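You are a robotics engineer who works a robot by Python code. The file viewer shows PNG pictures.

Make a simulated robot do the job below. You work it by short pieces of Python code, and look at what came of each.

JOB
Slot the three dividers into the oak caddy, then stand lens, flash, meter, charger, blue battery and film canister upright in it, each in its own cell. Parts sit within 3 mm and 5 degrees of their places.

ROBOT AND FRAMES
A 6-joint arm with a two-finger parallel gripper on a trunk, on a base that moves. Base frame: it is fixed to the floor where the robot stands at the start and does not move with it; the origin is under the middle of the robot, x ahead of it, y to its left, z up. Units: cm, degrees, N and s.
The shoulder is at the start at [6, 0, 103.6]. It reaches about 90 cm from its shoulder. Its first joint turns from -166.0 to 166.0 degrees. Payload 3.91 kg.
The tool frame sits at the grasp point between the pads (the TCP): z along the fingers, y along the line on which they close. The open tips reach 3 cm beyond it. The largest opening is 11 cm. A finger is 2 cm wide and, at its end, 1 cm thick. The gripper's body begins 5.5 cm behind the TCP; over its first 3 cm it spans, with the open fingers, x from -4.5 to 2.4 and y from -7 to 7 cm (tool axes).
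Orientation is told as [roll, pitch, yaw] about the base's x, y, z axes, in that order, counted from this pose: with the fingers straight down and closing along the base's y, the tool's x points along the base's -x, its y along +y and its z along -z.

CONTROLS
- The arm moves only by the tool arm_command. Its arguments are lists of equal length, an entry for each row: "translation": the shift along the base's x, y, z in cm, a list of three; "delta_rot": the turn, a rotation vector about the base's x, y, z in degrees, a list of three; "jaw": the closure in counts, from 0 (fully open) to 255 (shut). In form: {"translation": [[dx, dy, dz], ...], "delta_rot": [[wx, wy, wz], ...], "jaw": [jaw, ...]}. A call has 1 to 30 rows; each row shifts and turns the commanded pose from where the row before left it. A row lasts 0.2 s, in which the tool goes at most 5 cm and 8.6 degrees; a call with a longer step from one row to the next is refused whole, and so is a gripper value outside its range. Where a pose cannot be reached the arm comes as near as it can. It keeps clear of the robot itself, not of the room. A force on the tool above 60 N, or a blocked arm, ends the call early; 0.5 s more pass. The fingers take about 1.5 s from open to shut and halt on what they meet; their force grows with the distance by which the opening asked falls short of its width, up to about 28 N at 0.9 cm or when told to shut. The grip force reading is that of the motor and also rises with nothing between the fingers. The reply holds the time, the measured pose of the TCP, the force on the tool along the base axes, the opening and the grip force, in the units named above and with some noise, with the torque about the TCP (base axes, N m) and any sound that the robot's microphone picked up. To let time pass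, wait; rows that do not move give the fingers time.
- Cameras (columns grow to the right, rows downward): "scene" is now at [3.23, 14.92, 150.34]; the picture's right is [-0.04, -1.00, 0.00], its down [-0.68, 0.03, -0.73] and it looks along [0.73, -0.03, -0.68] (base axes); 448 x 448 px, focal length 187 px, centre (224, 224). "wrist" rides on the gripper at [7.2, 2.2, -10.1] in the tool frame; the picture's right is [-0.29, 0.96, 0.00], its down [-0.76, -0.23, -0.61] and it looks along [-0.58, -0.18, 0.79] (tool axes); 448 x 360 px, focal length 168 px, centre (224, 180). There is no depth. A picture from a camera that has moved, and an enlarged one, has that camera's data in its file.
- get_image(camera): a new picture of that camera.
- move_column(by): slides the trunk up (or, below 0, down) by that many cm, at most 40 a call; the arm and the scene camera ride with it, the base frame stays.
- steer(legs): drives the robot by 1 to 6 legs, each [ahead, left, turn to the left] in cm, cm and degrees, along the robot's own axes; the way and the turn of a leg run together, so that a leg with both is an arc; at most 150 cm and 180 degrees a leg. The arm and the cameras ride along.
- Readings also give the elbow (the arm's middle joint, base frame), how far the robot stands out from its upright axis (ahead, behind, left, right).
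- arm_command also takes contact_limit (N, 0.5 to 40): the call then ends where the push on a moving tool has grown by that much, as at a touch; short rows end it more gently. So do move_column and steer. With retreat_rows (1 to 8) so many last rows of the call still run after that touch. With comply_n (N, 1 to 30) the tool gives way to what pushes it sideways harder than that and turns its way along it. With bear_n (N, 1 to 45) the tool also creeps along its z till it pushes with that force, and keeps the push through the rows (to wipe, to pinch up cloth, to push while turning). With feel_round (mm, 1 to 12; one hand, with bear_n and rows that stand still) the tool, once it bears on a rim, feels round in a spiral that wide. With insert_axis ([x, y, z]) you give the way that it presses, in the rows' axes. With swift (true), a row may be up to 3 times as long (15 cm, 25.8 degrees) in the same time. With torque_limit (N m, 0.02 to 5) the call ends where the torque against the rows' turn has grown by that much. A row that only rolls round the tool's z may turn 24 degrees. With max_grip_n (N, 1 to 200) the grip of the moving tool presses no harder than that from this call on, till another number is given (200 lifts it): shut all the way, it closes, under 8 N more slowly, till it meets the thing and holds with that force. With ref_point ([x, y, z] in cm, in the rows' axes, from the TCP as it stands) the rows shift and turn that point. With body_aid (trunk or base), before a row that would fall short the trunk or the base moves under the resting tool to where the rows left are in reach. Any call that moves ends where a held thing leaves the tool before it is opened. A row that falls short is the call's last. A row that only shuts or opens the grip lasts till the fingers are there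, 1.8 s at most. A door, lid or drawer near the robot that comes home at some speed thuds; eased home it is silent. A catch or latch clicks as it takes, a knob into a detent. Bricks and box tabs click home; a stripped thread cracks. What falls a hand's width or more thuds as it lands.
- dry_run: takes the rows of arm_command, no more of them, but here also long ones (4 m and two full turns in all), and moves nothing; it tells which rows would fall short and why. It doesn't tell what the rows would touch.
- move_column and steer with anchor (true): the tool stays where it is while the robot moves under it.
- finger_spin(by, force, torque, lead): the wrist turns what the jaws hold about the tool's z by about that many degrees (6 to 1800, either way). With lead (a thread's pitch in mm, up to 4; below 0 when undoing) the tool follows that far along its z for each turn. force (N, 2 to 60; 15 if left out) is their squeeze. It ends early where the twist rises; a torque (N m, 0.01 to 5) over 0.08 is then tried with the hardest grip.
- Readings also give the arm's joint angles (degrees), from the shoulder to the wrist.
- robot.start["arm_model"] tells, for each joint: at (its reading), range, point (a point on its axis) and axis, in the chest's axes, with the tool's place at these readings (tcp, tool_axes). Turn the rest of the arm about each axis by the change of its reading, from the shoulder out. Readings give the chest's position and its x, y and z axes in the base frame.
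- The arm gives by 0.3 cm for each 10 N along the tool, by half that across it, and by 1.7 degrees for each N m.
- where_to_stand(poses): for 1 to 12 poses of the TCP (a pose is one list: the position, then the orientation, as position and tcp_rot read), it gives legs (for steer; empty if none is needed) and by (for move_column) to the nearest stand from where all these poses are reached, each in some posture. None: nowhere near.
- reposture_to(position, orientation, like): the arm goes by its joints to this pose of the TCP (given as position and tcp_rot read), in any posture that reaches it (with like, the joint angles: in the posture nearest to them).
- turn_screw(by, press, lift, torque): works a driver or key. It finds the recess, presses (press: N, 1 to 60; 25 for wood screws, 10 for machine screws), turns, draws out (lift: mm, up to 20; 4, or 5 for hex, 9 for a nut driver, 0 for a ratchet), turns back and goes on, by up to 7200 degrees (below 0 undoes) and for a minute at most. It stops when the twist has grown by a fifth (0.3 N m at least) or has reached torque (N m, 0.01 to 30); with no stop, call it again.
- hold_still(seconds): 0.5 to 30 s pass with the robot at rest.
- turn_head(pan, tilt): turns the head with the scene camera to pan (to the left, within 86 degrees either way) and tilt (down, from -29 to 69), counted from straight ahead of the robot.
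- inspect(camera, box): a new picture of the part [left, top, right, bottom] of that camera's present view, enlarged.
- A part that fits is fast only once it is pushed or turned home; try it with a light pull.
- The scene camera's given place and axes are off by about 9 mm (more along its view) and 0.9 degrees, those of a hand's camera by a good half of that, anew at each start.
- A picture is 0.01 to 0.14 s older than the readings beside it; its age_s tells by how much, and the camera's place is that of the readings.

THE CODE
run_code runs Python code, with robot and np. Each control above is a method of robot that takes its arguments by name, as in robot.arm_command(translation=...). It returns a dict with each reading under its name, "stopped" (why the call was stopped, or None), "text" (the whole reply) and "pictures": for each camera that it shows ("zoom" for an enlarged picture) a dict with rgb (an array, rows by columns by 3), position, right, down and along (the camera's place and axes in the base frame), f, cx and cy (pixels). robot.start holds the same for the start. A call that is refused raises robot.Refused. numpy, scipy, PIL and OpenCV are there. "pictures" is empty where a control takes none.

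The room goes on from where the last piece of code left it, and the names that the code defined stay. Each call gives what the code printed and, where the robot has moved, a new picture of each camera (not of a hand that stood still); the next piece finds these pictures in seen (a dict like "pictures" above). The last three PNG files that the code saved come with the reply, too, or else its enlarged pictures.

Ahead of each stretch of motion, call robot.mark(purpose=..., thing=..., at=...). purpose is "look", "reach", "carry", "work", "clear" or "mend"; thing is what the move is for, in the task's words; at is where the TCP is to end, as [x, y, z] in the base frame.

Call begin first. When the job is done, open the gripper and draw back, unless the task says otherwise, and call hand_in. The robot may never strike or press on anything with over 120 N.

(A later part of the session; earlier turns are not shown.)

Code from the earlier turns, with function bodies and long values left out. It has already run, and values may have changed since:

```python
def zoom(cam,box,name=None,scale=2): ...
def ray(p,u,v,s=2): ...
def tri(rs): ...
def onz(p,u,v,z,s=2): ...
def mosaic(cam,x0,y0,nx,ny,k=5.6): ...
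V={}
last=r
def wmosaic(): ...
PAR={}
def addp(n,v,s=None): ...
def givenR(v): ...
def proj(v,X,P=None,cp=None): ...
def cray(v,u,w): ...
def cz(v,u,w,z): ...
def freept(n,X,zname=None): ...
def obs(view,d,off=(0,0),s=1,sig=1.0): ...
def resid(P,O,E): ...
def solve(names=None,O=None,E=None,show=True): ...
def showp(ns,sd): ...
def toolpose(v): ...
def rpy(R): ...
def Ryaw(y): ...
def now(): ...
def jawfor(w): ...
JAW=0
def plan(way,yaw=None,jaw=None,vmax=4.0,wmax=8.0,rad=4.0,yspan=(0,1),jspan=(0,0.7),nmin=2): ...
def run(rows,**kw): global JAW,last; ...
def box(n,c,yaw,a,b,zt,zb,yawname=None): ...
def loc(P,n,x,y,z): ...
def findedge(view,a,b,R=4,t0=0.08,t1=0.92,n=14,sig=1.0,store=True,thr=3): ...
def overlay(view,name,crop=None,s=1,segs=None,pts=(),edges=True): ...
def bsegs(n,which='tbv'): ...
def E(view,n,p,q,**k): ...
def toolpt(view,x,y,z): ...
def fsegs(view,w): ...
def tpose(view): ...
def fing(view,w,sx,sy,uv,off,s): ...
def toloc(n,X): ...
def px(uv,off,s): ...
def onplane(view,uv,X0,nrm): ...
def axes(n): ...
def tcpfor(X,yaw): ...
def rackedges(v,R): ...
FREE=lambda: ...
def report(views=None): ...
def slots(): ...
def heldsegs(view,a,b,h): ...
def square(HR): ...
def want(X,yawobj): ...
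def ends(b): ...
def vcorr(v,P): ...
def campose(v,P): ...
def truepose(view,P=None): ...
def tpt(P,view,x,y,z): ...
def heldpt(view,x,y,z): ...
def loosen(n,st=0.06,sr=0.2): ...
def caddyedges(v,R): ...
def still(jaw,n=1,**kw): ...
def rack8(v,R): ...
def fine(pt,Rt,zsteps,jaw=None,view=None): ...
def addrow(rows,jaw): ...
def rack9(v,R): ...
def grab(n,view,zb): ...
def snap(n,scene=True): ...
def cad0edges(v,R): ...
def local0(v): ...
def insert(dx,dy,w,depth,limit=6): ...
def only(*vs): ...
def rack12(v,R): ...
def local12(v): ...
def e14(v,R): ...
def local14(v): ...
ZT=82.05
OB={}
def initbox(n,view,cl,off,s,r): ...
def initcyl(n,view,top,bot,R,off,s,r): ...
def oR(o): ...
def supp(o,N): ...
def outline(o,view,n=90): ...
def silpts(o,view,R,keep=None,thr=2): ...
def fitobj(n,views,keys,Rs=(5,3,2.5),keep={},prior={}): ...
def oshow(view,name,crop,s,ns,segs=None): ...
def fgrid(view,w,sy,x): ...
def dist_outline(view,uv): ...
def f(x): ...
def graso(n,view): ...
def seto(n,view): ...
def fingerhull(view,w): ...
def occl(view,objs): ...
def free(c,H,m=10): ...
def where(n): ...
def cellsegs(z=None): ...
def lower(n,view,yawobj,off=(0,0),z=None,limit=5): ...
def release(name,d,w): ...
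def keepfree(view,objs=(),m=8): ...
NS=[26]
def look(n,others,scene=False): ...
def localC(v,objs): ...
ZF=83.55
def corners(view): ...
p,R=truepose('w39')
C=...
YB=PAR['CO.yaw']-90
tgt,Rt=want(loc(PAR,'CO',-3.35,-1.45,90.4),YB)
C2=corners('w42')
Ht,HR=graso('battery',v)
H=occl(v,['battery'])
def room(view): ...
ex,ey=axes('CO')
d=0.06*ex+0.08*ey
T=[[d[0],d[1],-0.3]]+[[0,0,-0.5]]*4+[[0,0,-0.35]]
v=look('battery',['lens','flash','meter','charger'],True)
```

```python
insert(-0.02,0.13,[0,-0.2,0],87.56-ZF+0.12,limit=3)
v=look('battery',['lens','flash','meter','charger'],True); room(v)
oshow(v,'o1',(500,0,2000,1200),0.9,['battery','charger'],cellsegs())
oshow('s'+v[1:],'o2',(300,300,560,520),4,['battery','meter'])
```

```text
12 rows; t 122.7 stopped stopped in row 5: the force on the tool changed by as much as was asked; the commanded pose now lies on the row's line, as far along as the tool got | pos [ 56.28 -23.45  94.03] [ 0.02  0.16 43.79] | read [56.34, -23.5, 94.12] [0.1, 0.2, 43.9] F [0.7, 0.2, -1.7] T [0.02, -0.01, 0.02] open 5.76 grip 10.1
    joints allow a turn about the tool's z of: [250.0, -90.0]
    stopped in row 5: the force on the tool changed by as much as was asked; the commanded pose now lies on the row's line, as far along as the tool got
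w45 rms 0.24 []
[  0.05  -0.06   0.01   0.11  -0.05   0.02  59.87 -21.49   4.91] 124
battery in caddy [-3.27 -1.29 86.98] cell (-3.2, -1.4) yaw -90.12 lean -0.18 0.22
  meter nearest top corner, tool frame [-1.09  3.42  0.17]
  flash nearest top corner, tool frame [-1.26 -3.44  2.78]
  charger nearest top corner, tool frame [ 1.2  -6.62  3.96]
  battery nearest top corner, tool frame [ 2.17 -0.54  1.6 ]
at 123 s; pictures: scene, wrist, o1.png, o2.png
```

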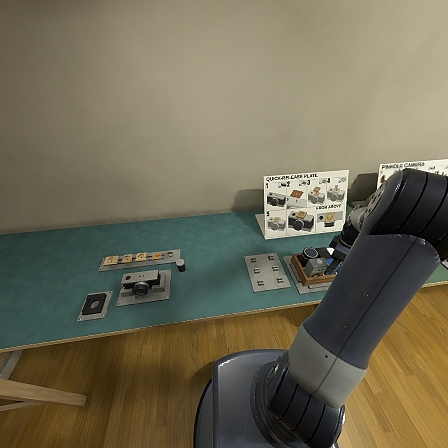

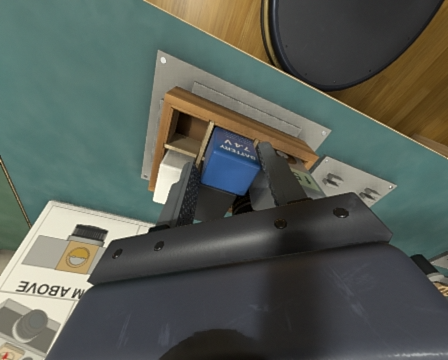

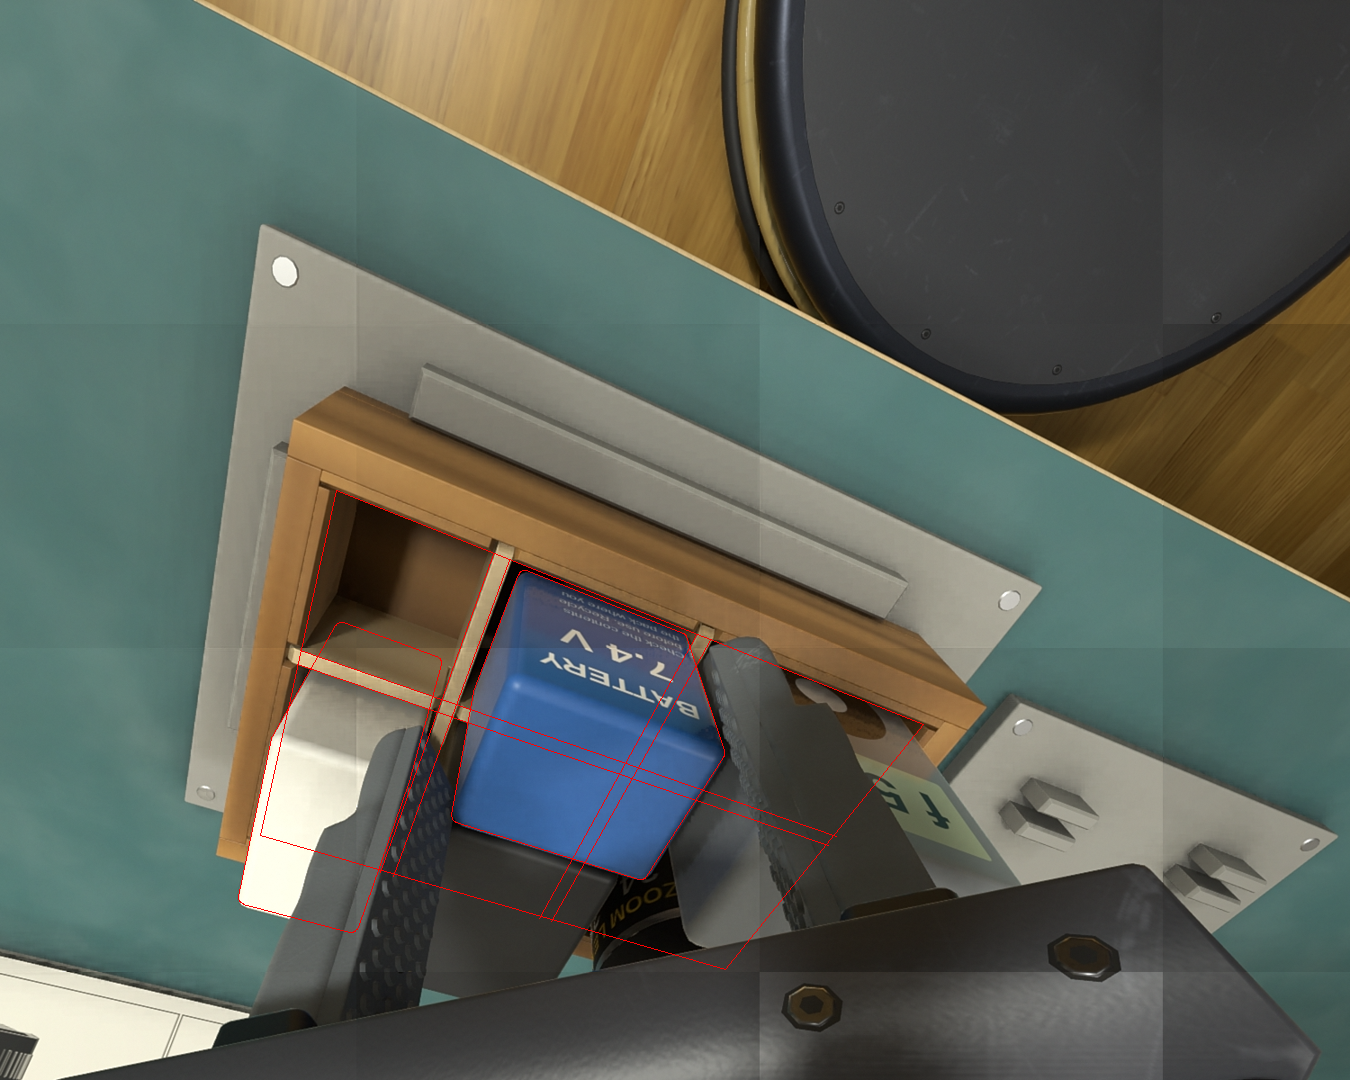

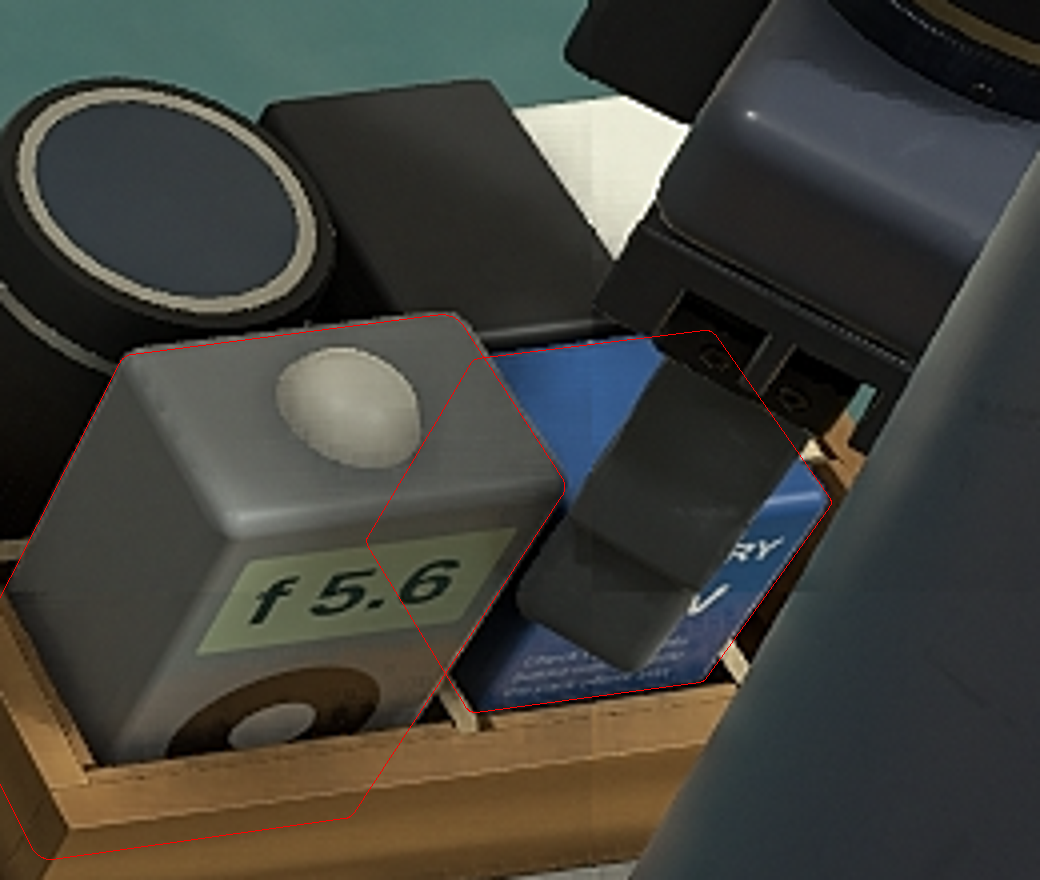

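```python
p,_=now(); robot.mark(purpose='carry',thing='blue battery',at=(p-[0.07,0.15,3.43]).tolist())
ex,ey=axes('CO'); d=-0.08*ex-0.15*ey
T=[[d[0],d[1],0],[0,0,-0.1],[0,0,-0.25]]+[[0,0,-0.45]]*6+[[0,0,-0.25],[0,0,-0.15],[0,0,-0.1]]
run(dict(translation=T,delta_rot=[[0,0,0]]*len(T),jaw=[255]*len(T)),contact_limit=3)
v=look('battery',['lens','flash','meter','charger'],True); room(v)
oshow(v,'o1',(500,0,2000,1200),0.9,['battery','charger'],cellsegs())
oshow('s'+v[1:],'o2',(300,300,560,520),4,['battery','meter'])
```

```text
12 rows; t 125.6 stopped stopped in row 12: the force on the tool changed by as much as was asked; the commanded pose now lies on the row's line, as far along as the tool got | pos [ 56.22 -23.66  90.85] [-0.07 -0.03 43.83] | read [56.15, -23.51, 90.85] [0.0, 0.0, 43.8] F [2.3, -0.4, -1.5] T [0.03, -0.1, -0.04] open 5.76 grip 10.9
    joints allow a turn about the tool's z of: [250.0, -90.0]
    stopped in row 12: the force on the tool changed by as much as was asked; the commanded pose now lies on the row's line, as far along as the tool got
w46 rms 0.2 []
[ -0.     0.01  -0.07   0.07   0.03  -0.1   59.88 -21.5    4.93] 103
battery in caddy [-3.39 -1.41 83.72] cell (-3.2, -1.4) yaw -90.22 lean -0.15 0.11
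  meter nearest top corner, tool frame [-1.27  3.43 -3.1 ]
  flash nearest top corner, tool frame [-1.45 -3.42 -0.48]
  charger nearest top corner, tool frame [ 1.01 -6.6   0.7 ]
  battery nearest top corner, tool frame [ 2.17 -0.54  1.6 ]
at 126 s; pictures: scene, wrist, o1.png, o2.png
```

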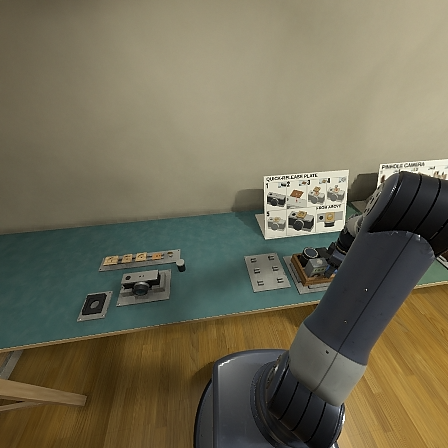

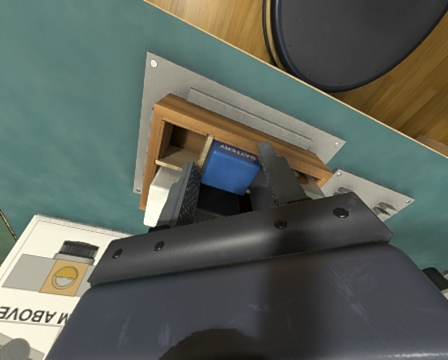

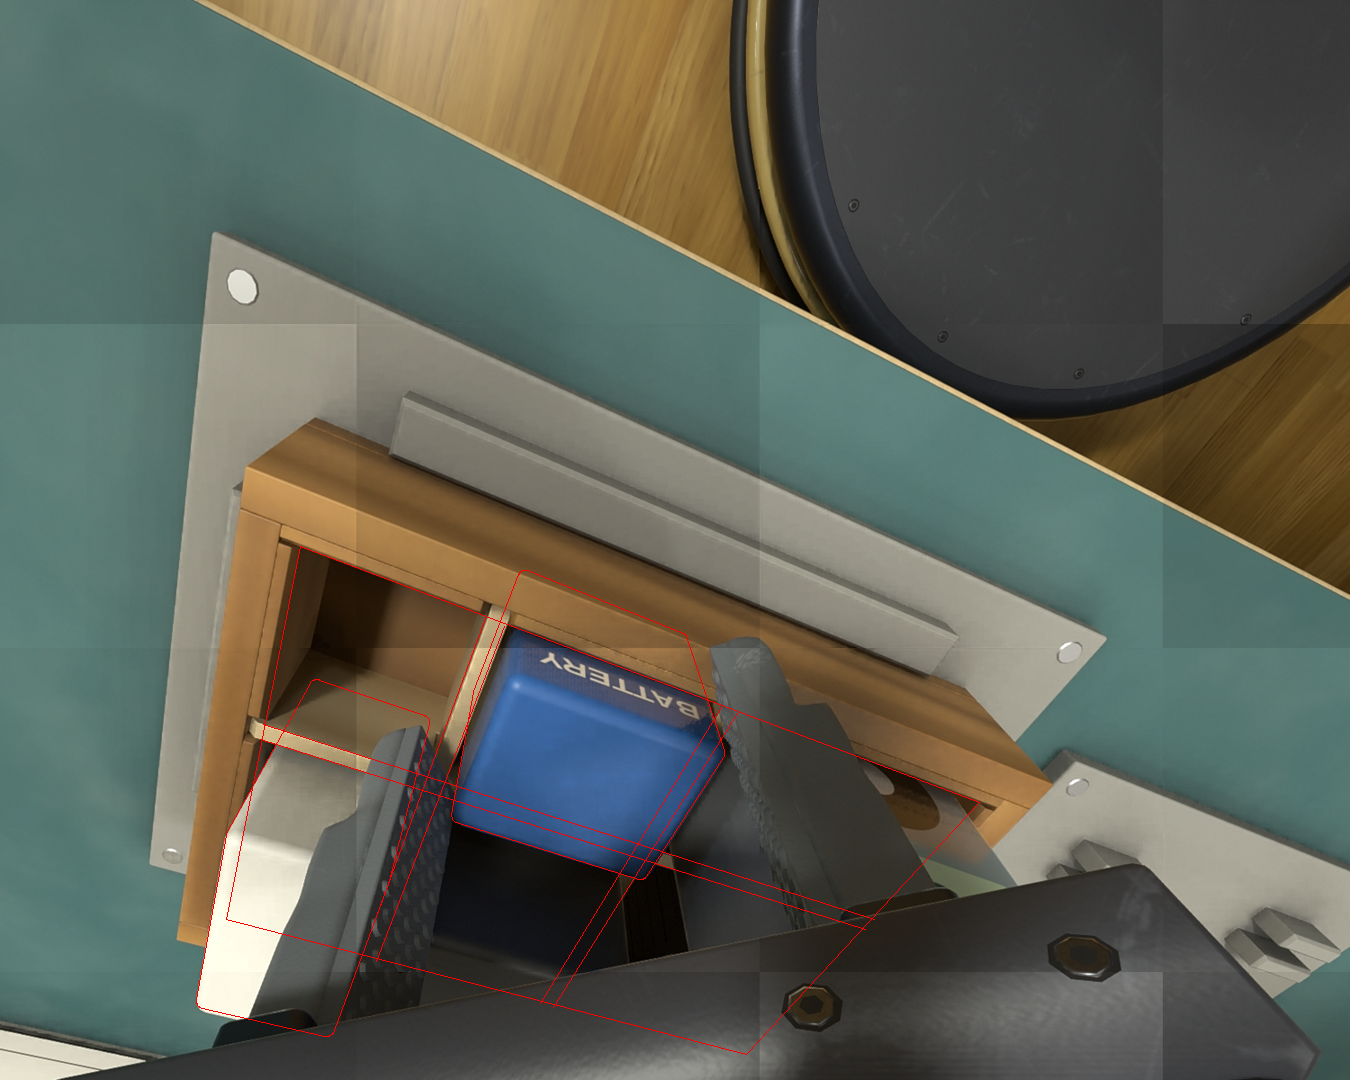

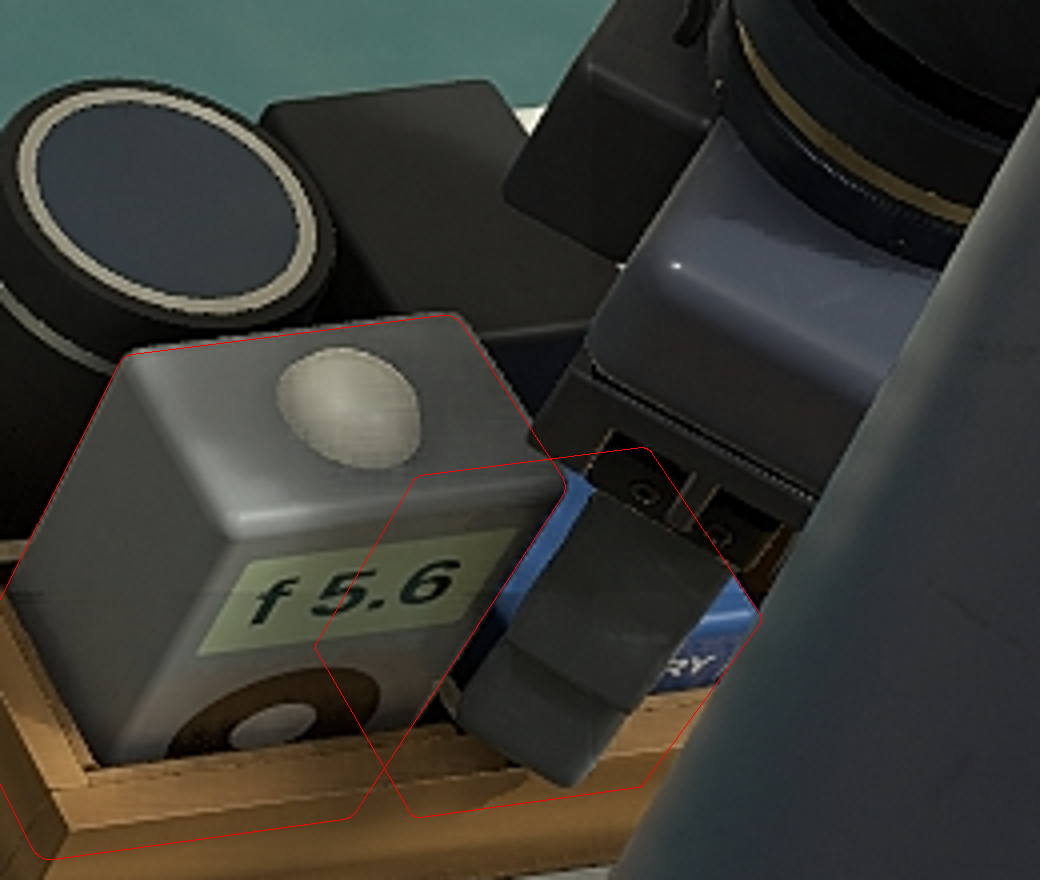

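```python
V['sa']=mosaic('scene',130,220,2,2); fitobj('can',['sa'],['x','y'],Rs=(3,))
r=release('blue battery',0.03*ex+[0,0,-0.08],6.15); OB['battery'].update(z=ZF,rx=0,ry=0)
if r['opening']>6.0:
    o=OB['can']; YC=56.0
    g=np.array([o['x'],o['y'],ZT+o['h']+1.85])+Ryaw(YC)@np.array([0.5,0,0])
    p,R=now(); out=R[:,0]*np.array([1,1,0])
    robot.mark(purpose='clear',thing='blue battery',at=(p+1.2*out+[0,0,2]).tolist())
    T=[(0.25*out+[0,0,0.25]).tolist(),(0.45*out+[0,0,0.6]).tolist(),(0.5*out+[0,0,1.15]).tolist()]
    run(dict(translation=T,delta_rot=[[0,0,0]]*3,jaw=[JAW]*3))
    robot.mark(purpose='reach',thing='film canister',at=g.tolist())
    p,_=now()
    run(addrow(plan([[p[0],p[1],101.5],[g[0],g[1],98],g+[0,0,2.6]],yaw=YC,jaw=jawfor(5.4),yspan=(0.2,0.8),jspan=(0.2,0.4),rad=3,vmax=4.2),jawfor(5.4)))
    snap('47',False); NS[0]=52
    oshow('w47','o1',(500,200,1700,1200),1,['can'])
```

```text
can {'x': 64.17, 'y': 35.27, 'z': 82.05, 'yaw': 0.0, 'a': 3.07, 'b': 2.9, 'h': 5.21, 'r': 0.05, 'rx': 0.0, 'ry': 0.0} n 90 med 0.26
2 rows; t 126.6 stopped None | pos [ 56.21 -23.57  90.81] [ 0.   -0.11 43.85] | read [55.99, -23.67, 90.79] [0.0, 0.0, 43.8] F [0.1, 0.2, -0.8] T [0.01, 0.02, -0.03] open 6.16 grip 0.0
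    joints allow a turn about the tool's z of: [250.0, -90.0]
3 rows; t 127.6 stopped None | pos [ 55.41 -24.39  92.65] [-0.05 -0.08 43.74] | read [55.29, -24.35, 92.79] [0.0, 0.0, 43.8] F [-0.2, 0.2, -0.1] T [-0.03, 0.03, 0.0] open 6.16 grip 0.0
    joints allow a turn about the tool's z of: [250.0, -80.0]
20 rows; t 132.6 stopped None | pos [64.06 35.19 91.88] [ 0.07  0.2  55.88] | read [63.93, 35.25, 91.82] [0.0, 0.2, 55.9] F [0.7, 0.8, -0.6] T [0.03, 0.0, -0.02] open 5.38 grip 0.0
    joints allow a turn about the tool's z of: [190.0, -150.0]
at 133 s; pictures: scene, wrist, o1.png
```

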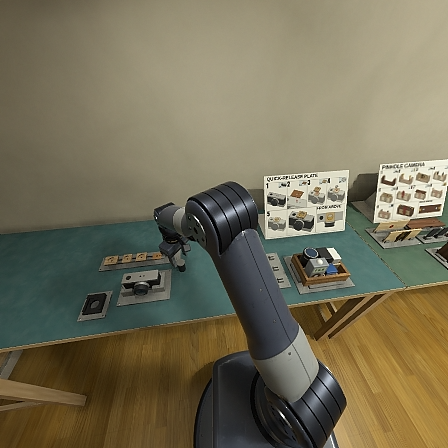

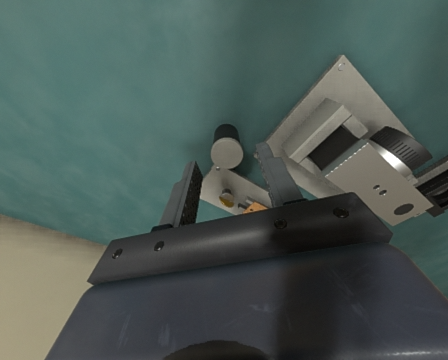

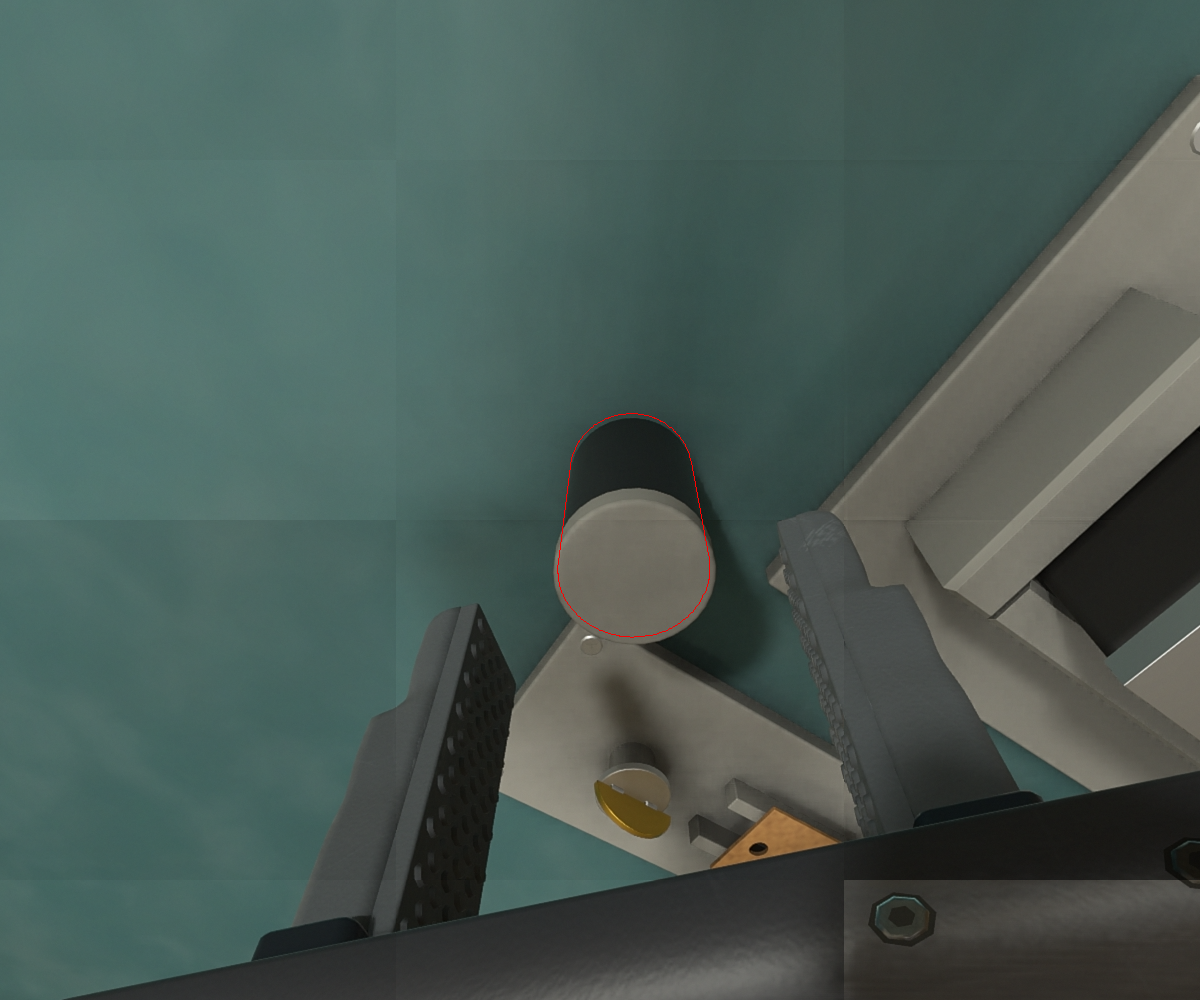

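```python
V['s47']=mosaic('scene',250,190,2,2)
OB['cap']=dict(o,a=3.24,h=0.6,z=ZT+4.62,r=0.08)
fitobj('cap',['s0','s1','w22','w23','w47'],['x','y','z','a'],Rs=(6,3,3),keep={**keepfree('w23',m=0),'w22':lambda c:c[0]<815})
def canfit(v):
    fitobj('cap',[v],['x','y','z'],Rs=(8,4,3),prior={'z':0.02},keep=keepfree(v,m=2)); c=OB['cap']
    Hc=occl(v,['cap']); o.update(x=c['x'],y=c['y'],z=c['z']+0.6-o['h'])
    fitobj('can',[v],['x','y'],Rs=(5,3),keep={v:lambda q:free(q,Hc,4)})
    p,R=truepose(v); a=R.T@(np.array([c['x'],c['y'],c['z']+0.6])-p); b=R.T@(np.array([o['x'],o['y'],o['z']])-p); print('top',a,'bottom',b); return a,b
a,b=canfit('w47')
g=np.array([OB['cap']['x'],OB['cap']['y'],ZT+o['h']+1.85])+Ryaw(YC)@np.array([0.5,-0.04,0])
rows=fine(g,Ryaw(YC),[1,1.3,0.7,0.3],view='w47'); rows['jaw']=[JAW,JAW,jawfor(4.8),jawfor(4.2)]
run(rows)
snap('48',False); a,b=canfit('w48')
oshow('w48','o1',(850,550,1450,1050),2,['can','cap'],fsegs('w48',last['opening']))
oshow('s47','o2',(200,290,620,560),3,['lens','flash','meter','charger','battery'])
```

```text
cap {'x': 64.27, 'y': 35.35, 'z': 86.41, 'yaw': 0.0, 'a': 3.3, 'b': 2.9, 'h': 0.6, 'r': 0.08, 'rx': 0.0, 'ry': 0.0} n 357 med 0.66
cap {'x': 64.22, 'y': 35.31, 'z': 86.64, 'yaw': 0.0, 'a': 3.3, 'b': 2.9, 'h': 0.6, 'r': 0.08, 'rx': 0.0, 'ry': 0.0} n 88 med 0.29
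can {'x': 64.24, 'y': 35.34, 'z': 82.04, 'yaw': 0.0, 'a': 3.07, 'b': 2.9, 'h': 5.21, 'r': 0.05, 'rx': 0.0, 'ry': 0.0} n 38 med 0.27
top [-0.2  -0.07  4.64] bottom [-0.25 -0.08  9.84]
  corr [-0.09 -0.32 -2.78] [ 0.12 -0.17  0.12]
4 rows; t 133.8 stopped None | pos [63.79 34.72 88.84] [-0.43  0.18 56.3 ] | read [63.74, 34.79, 88.95] [-0.4, 0.2, 56.3] F [-0.4, -0.2, 0.1] T [0.02, -0.01, 0.0] open 4.19 grip 0.0
    joints allow a turn about the tool's z of: [190.0, -150.0]
cap {'x': 64.52, 'y': 35.6, 'z': 86.0, 'yaw': 0.0, 'a': 3.3, 'b': 2.9, 'h': 0.6, 'r': 0.08, 'rx': 0.0, 'ry': 0.0} n 65 med 1.37
can {'x': 64.26, 'y': 35.36, 'z': 81.39, 'yaw': 0.0, 'a': 3.07, 'b': 2.9, 'h': 5.21, 'r': 0.05, 'rx': 0.0, 'ry': 0.0} n 36 med 1.25
top [-1.14 -0.1   2.24] bottom [-0.82  0.02  7.45]
at 134 s; pictures: scene, wrist, o1.png, o2.png
```

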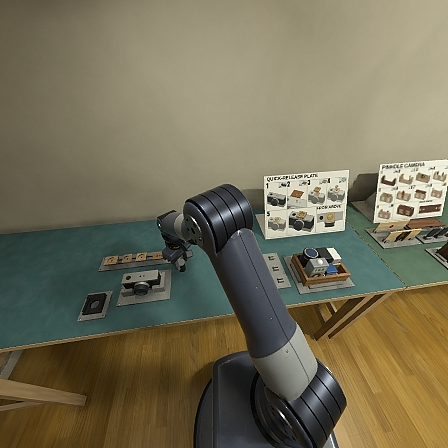

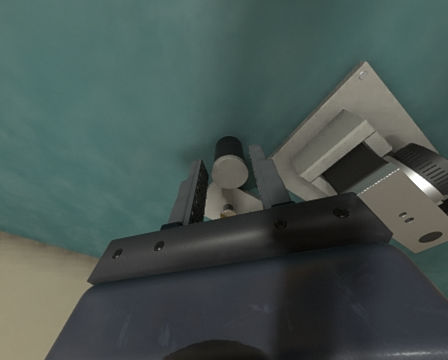

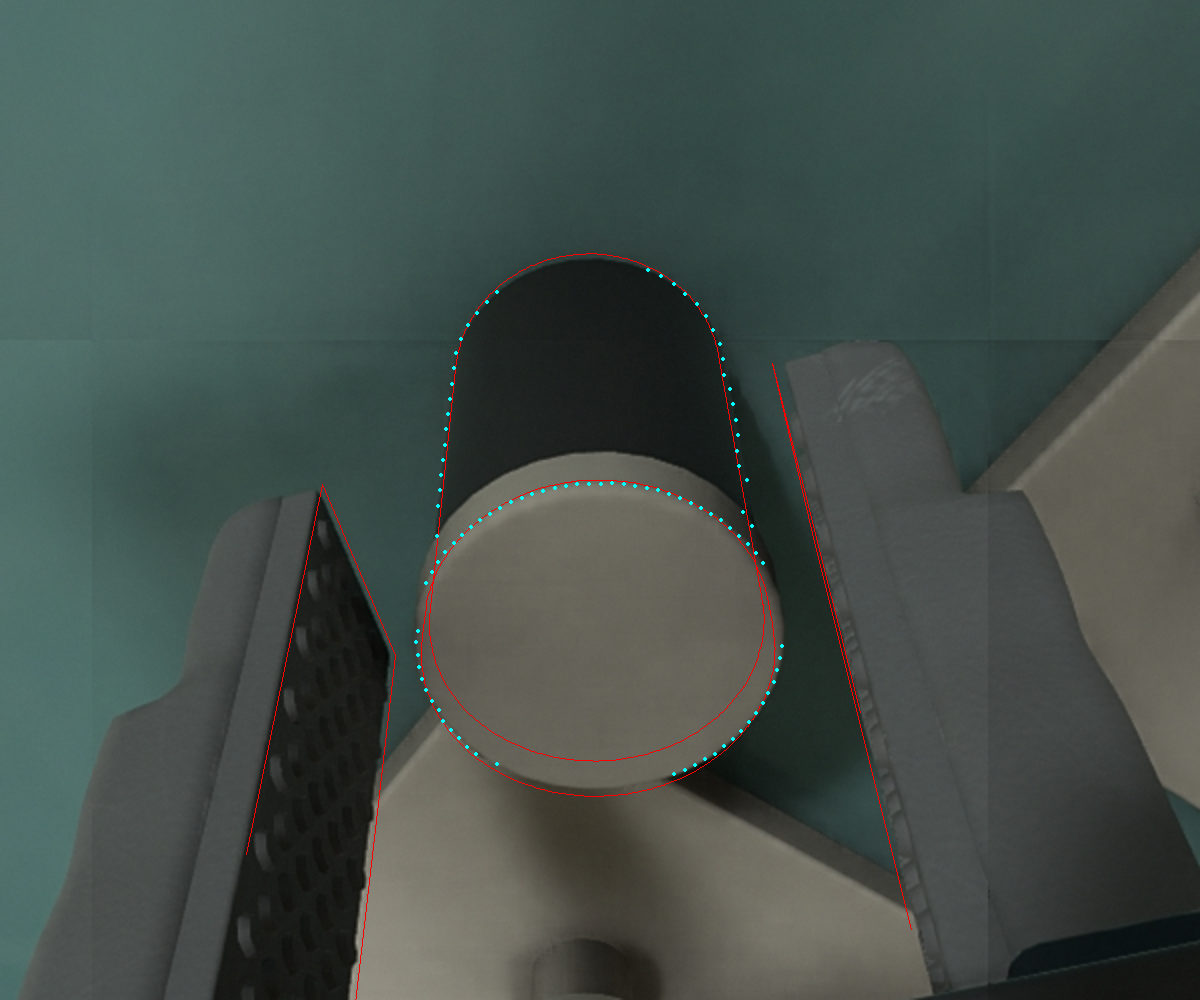

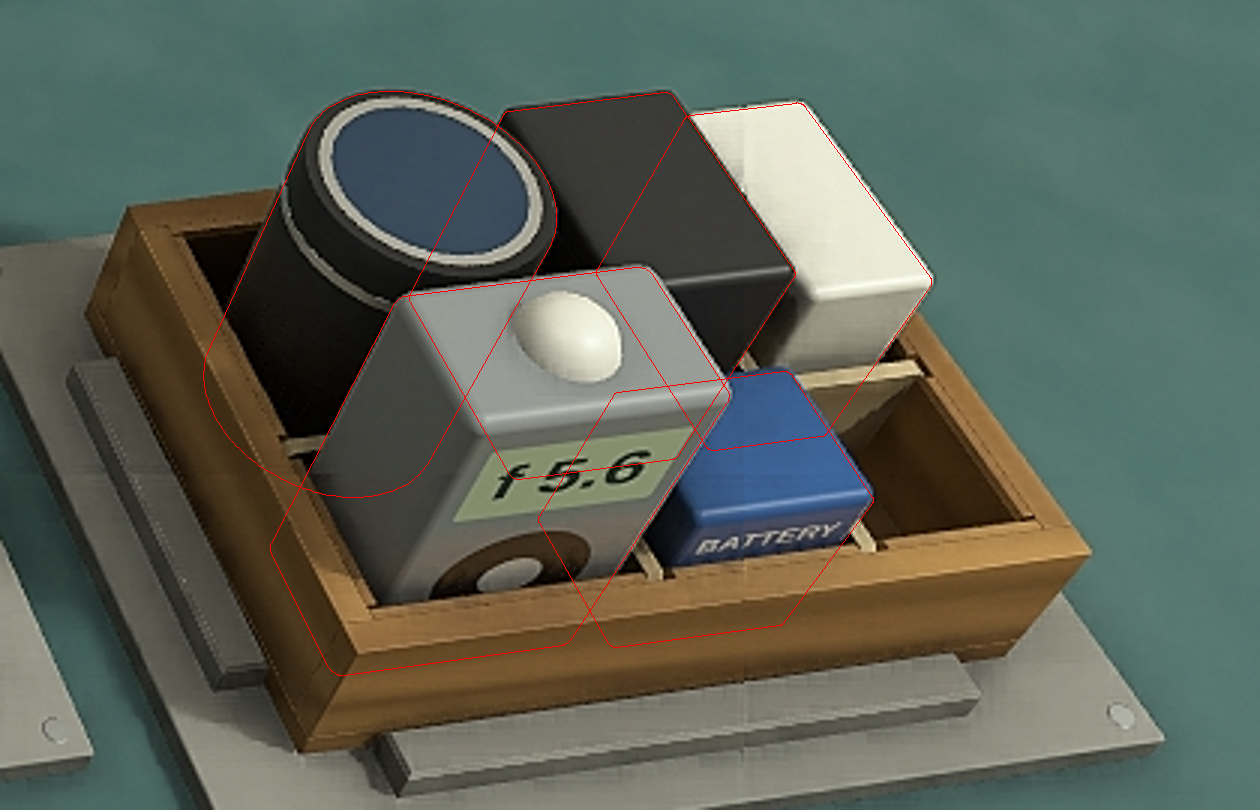

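```python
OB['cap'].update(x=64.17,y=35.25,z=ZT+4.62,a=3.26)
fitobj('cap',['w48'],['x','y','a'],Rs=(12,6,3),keep=keepfree('w48',m=2))
def canfit(v,R=8):
    fitobj('cap',[v],['x','y'],Rs=(R,4,3),keep=keepfree(v,m=2)); c=OB['cap']
    Hc=occl(v,['cap']); o.update(x=c['x'],y=c['y'],z=c['z']+0.6-o['h'])
    fitobj('can',[v],['x','y'],Rs=(5,3),keep={v:lambda q:free(q,Hc,4)})
    p,R=truepose(v); a=R.T@(np.array([c['x'],c['y'],c['z']+0.6])-p); b=R.T@(np.array([o['x'],o['y'],o['z']])-p); print('top',a,'bottom',b); return a,b
o['a']=3.02
a,b=canfit('w48')
oshow('w48','o1',(850,550,1450,1050),1.6,['can','cap'],fsegs('w48',last['opening']))
```

```text
cap {'x': 64.02, 'y': 35.16, 'z': 86.67, 'yaw': 0.0, 'a': 3.26, 'b': 2.9, 'h': 0.6, 'r': 0.08, 'rx': 0.0, 'ry': 0.0} n 85 med 0.37
cap {'x': 64.02, 'y': 35.16, 'z': 86.67, 'yaw': 0.0, 'a': 3.26, 'b': 2.9, 'h': 0.6, 'r': 0.08, 'rx': 0.0, 'ry': 0.0} n 85 med 0.45
can {'x': 64.07, 'y': 35.19, 'z': 82.06, 'yaw': 0.0, 'a': 3.02, 'b': 2.9, 'h': 5.21, 'r': 0.05, 'rx': 0.0, 'ry': 0.0} n 41 med 0.58
top [-0.5   0.06  1.57] bottom [-0.57  0.08  6.78]
at 134 s; pictures: o1.png
```

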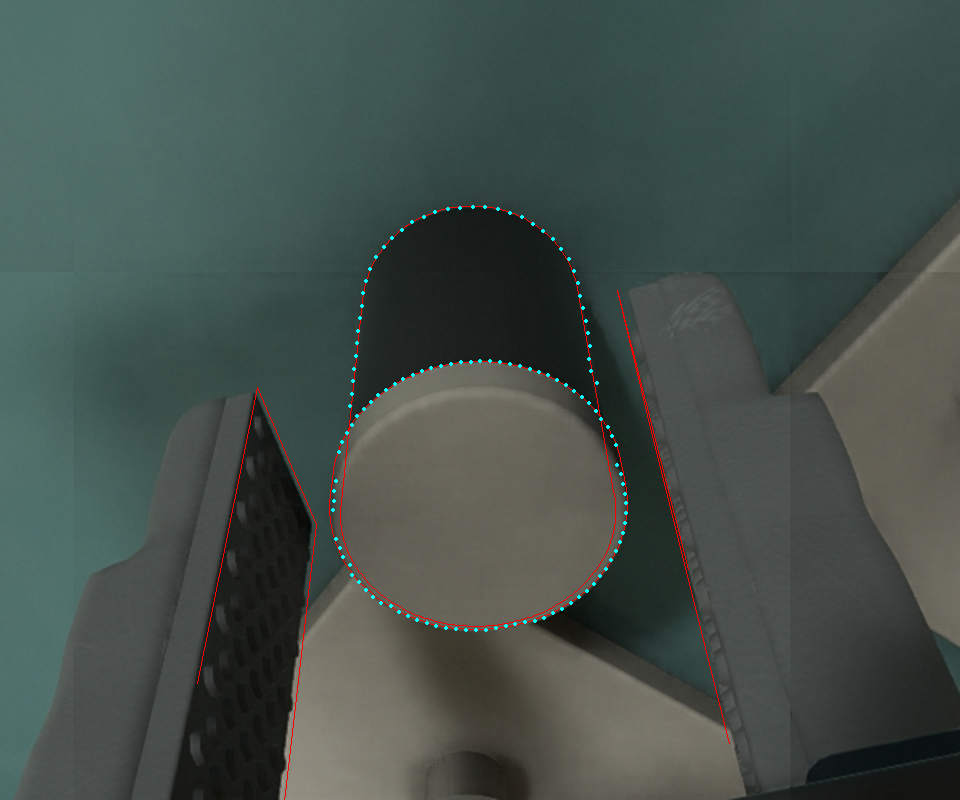

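```python
run(dict(translation=[[0,0,0.22],[0,0,0]],delta_rot=[[0.15,0,0],[0,0,0]],jaw=[jawfor(3.8)]*2))
snap('49',False); a,b=canfit('w49',10)
if b[2]>6.98 and a[2]<2.1 and -0.68<a[0]<-0.33 and abs(a[1]-0.04)<0.16:
    still(255,max_grip_n=10)
    snap('50',False); a,b=canfit('w50',8)
    oshow('w50','o1',(850,550,1450,1050),1.6,['can','cap'],fsegs('w50',last['opening']))
else: oshow('w49','o1',(850,550,1450,1050),1.6,['can','cap'],fsegs('w49',last['opening']))
```

```text
2 rows; t 134.4 stopped None | pos [63.84 34.81 89.27] [-0.21 -0.23 56.3 ] | read [63.76, 34.77, 89.29] [-0.2, -0.2, 56.2] F [0.1, -1.1, -0.8] T [0.02, 0.01, 0.0] open 3.8 grip 0.0
    joints allow a turn about the tool's z of: [190.0, -150.0]
cap {'x': 64.07, 'y': 35.31, 'z': 86.67, 'yaw': 0.0, 'a': 3.26, 'b': 2.9, 'h': 0.6, 'r': 0.08, 'rx': 0.0, 'ry': 0.0} n 83 med 0.87
can {'x': 64.1, 'y': 35.32, 'z': 82.06, 'yaw': 0.0, 'a': 3.02, 'b': 2.9, 'h': 5.21, 'r': 0.05, 'rx': 0.0, 'ry': 0.0} n 41 med 0.56
top [-0.53  0.09  2.  ] bottom [-0.54  0.09  7.21]
1 rows; t 135.6 stopped None | pos [63.77 34.63 89.23] [-0.21  0.16 56.22] | read [63.7, 34.75, 89.34] [-0.1, 0.2, 56.1] F [0.1, -0.1, 0.5] T [0.01, -0.03, -0.01] open 3.18 grip 8.1
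    mean force: [-0.06, -0.2, 0.12]
    joints allow a turn about the tool's z of: [190.0, -150.0]
cap {'x': 64.03, 'y': 35.11, 'z': 86.67, 'yaw': 0.0, 'a': 3.26, 'b': 2.9, 'h': 0.6, 'r': 0.08, 'rx': 0.0, 'ry': 0.0} n 51 med 0.71
can {'x': 64.07, 'y': 35.1, 'z': 82.06, 'yaw': 0.0, 'a': 3.02, 'b': 2.9, 'h': 5.21, 'r': 0.05, 'rx': 0.0, 'ry': 0.0} n 32 med 0.4
top [-0.55  0.05  1.96] bottom [-0.58  0.04  7.16]
at 136 s; pictures: scene, wrist, o1.png
```

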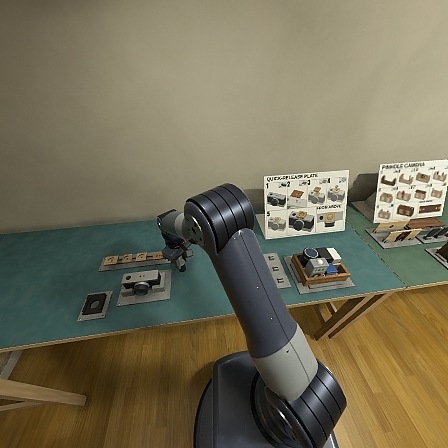

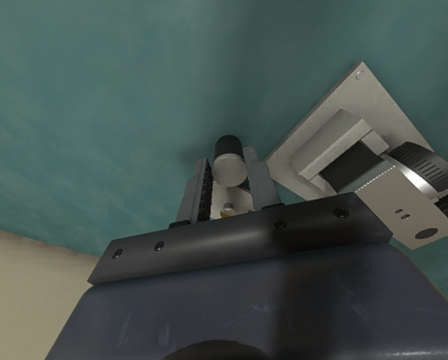

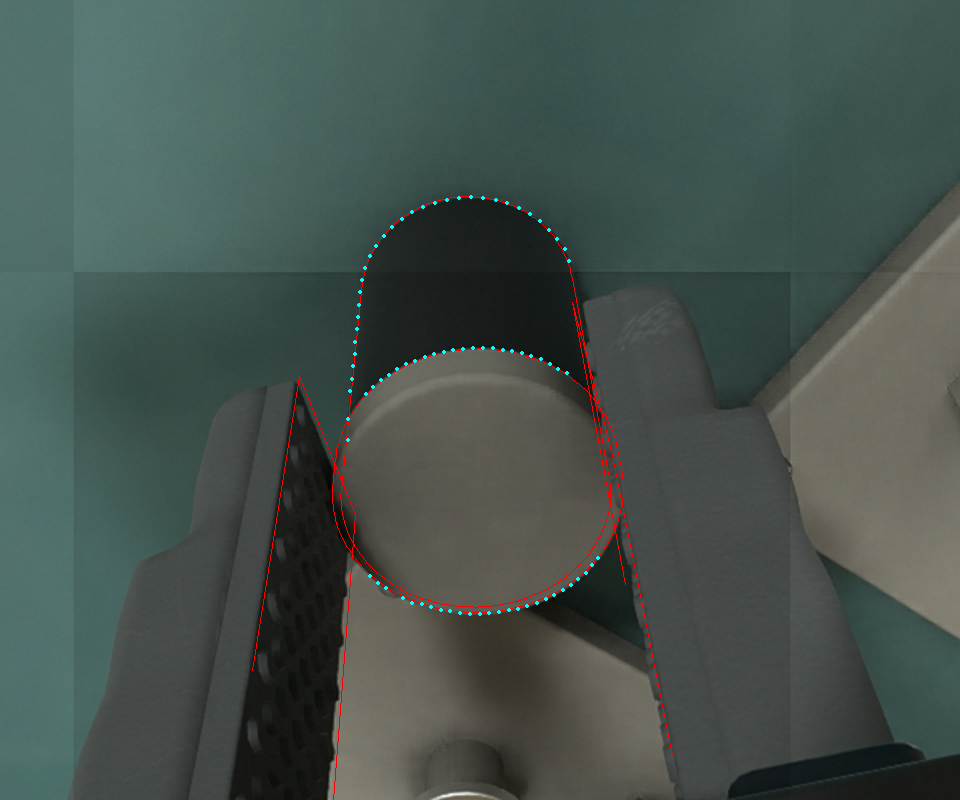

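```python
o.update(x=(o['x']+OB['cap']['x'])/2,y=(o['y']+OB['cap']['y'])/2,a=3.1)
Ht,HR=graso('can','w50'); print(Ht)
tgt,Rt=want(loc(PAR,'CO',-3.22,-6.03,PAR['zc']+0.8),0); print(tgt,rpy(Rt))
p,_=now()
rows=addrow(plan([[p[0],p[1],96],[tgt[0]+2.2,tgt[1]+18,104.3],[tgt[0]-0.3,tgt[1]-0.3,104.3],tgt],yaw=rpy(Rt)[2],rad=3.5,vmax=3.6),255)
robot.mark(purpose='carry',thing='film canister',at=(tgt-[0,0,4.6]).tolist())
run(rows)
ALL=['lens','flash','meter','charger','battery']
v=look('can',ALL,True)
def capon():
    X=np.array([o['x'],o['y'],o['z']])+oR(o)@np.array([0,0,o['h']-0.6]); OB['cap'].update(x=X[0],y=X[1],z=X[2],rx=o['rx'],ry=o['ry'])
capon()
oshow(v,'o1',(600,300,1700,1150),1.3,['can','cap','battery','charger'],cellsegs())
```

```text
[-0.57  0.05  7.16]
[ 56.91 -28.26  95.31] [-0.21  0.16 56.22]
25 rows; t 140.9 stopped None | pos [ 56.84 -28.44  95.59] [ 0.09 -0.27 56.29] | read [56.7, -28.4, 95.4] [0.1, -0.2, 56.2] F [0.7, 0.2, -0.7] T [-0.02, -0.04, -0.03] open 3.18 grip 8.5
    joints allow a turn about the tool's z of: [270.0, -70.0]
w52 rms 0.2 []
[  0.01   0.    -0.13  -0.08   0.07  -0.11  59.89 -21.49   4.93] 86
can in caddy [-3.32 -6.17 88.3 ] cell (-3.2, -6.0) yaw -4.97 lean 0.44 0.08
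at 141 s; pictures: scene, wrist, o1.png
```

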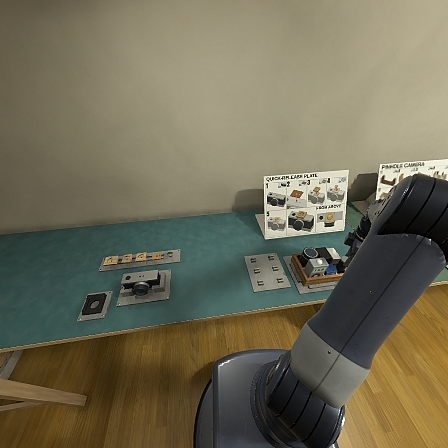

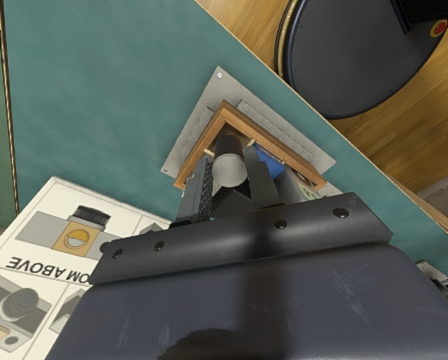

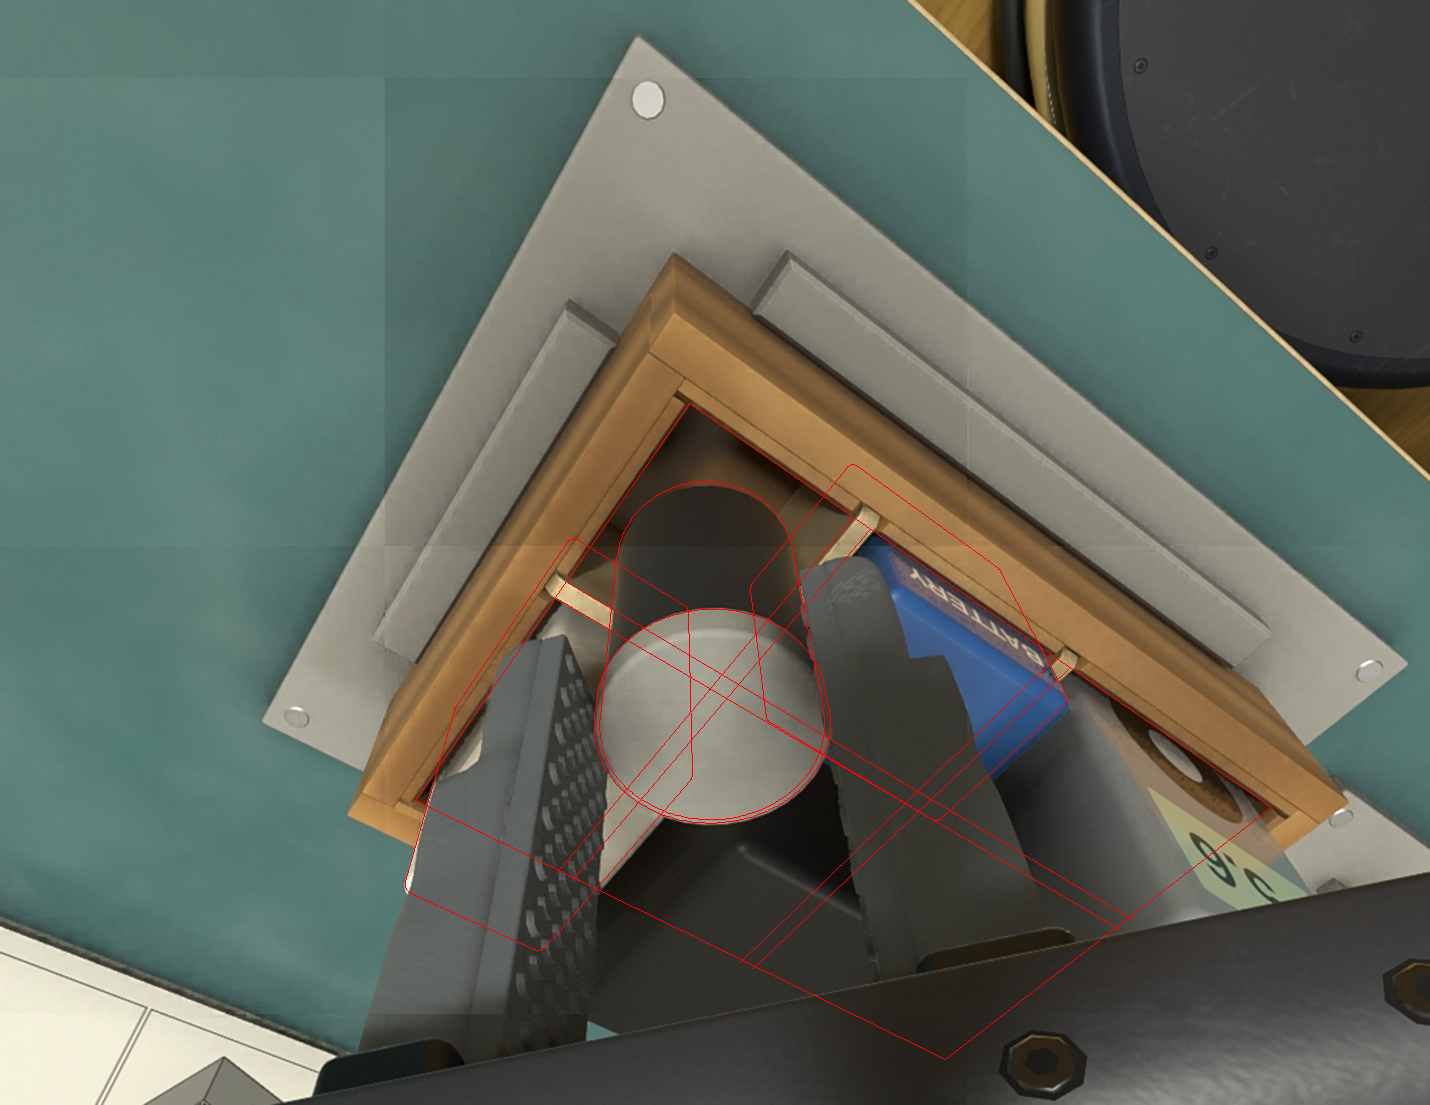

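```python
insert(0.08,0.12,[-0.2,0,0],88.3-ZF+0.12,limit=3)
v=look('can',ALL,True); capon()
oshow(v,'o1',(500,100,1900,1150),1,['can','cap'],cellsegs())
```

```text
14 rows; t 144.3 stopped stopped in row 14: the force on the tool changed by as much as was asked; the commanded pose now lies on the row's line, as far along as the tool got | pos [ 57.04 -28.37  90.82] [ 0.07 -0.31 56.25] | read [56.86, -28.27, 90.76] [0.1, -0.2, 56.2] F [0.1, 0.7, 0.1] T [-0.02, 0.02, -0.03] open 3.18 grip 8.6
    joints allow a turn about the tool's z of: [270.0, -70.0]
    stopped in row 14: the force on the tool changed by as much as was asked; the commanded pose now lies on the row's line, as far along as the tool got
w53 rms 0.11 []
[ -0.04   0.04  -0.06   0.04   0.14  -0.06  59.88 -21.51   4.94] 66
can in caddy [-3.16 -6.02 83.6 ] cell (-3.2, -6.0) yaw -4.96 lean 0.58 0.11
at 144 s; pictures: scene, wrist, o1.png
```

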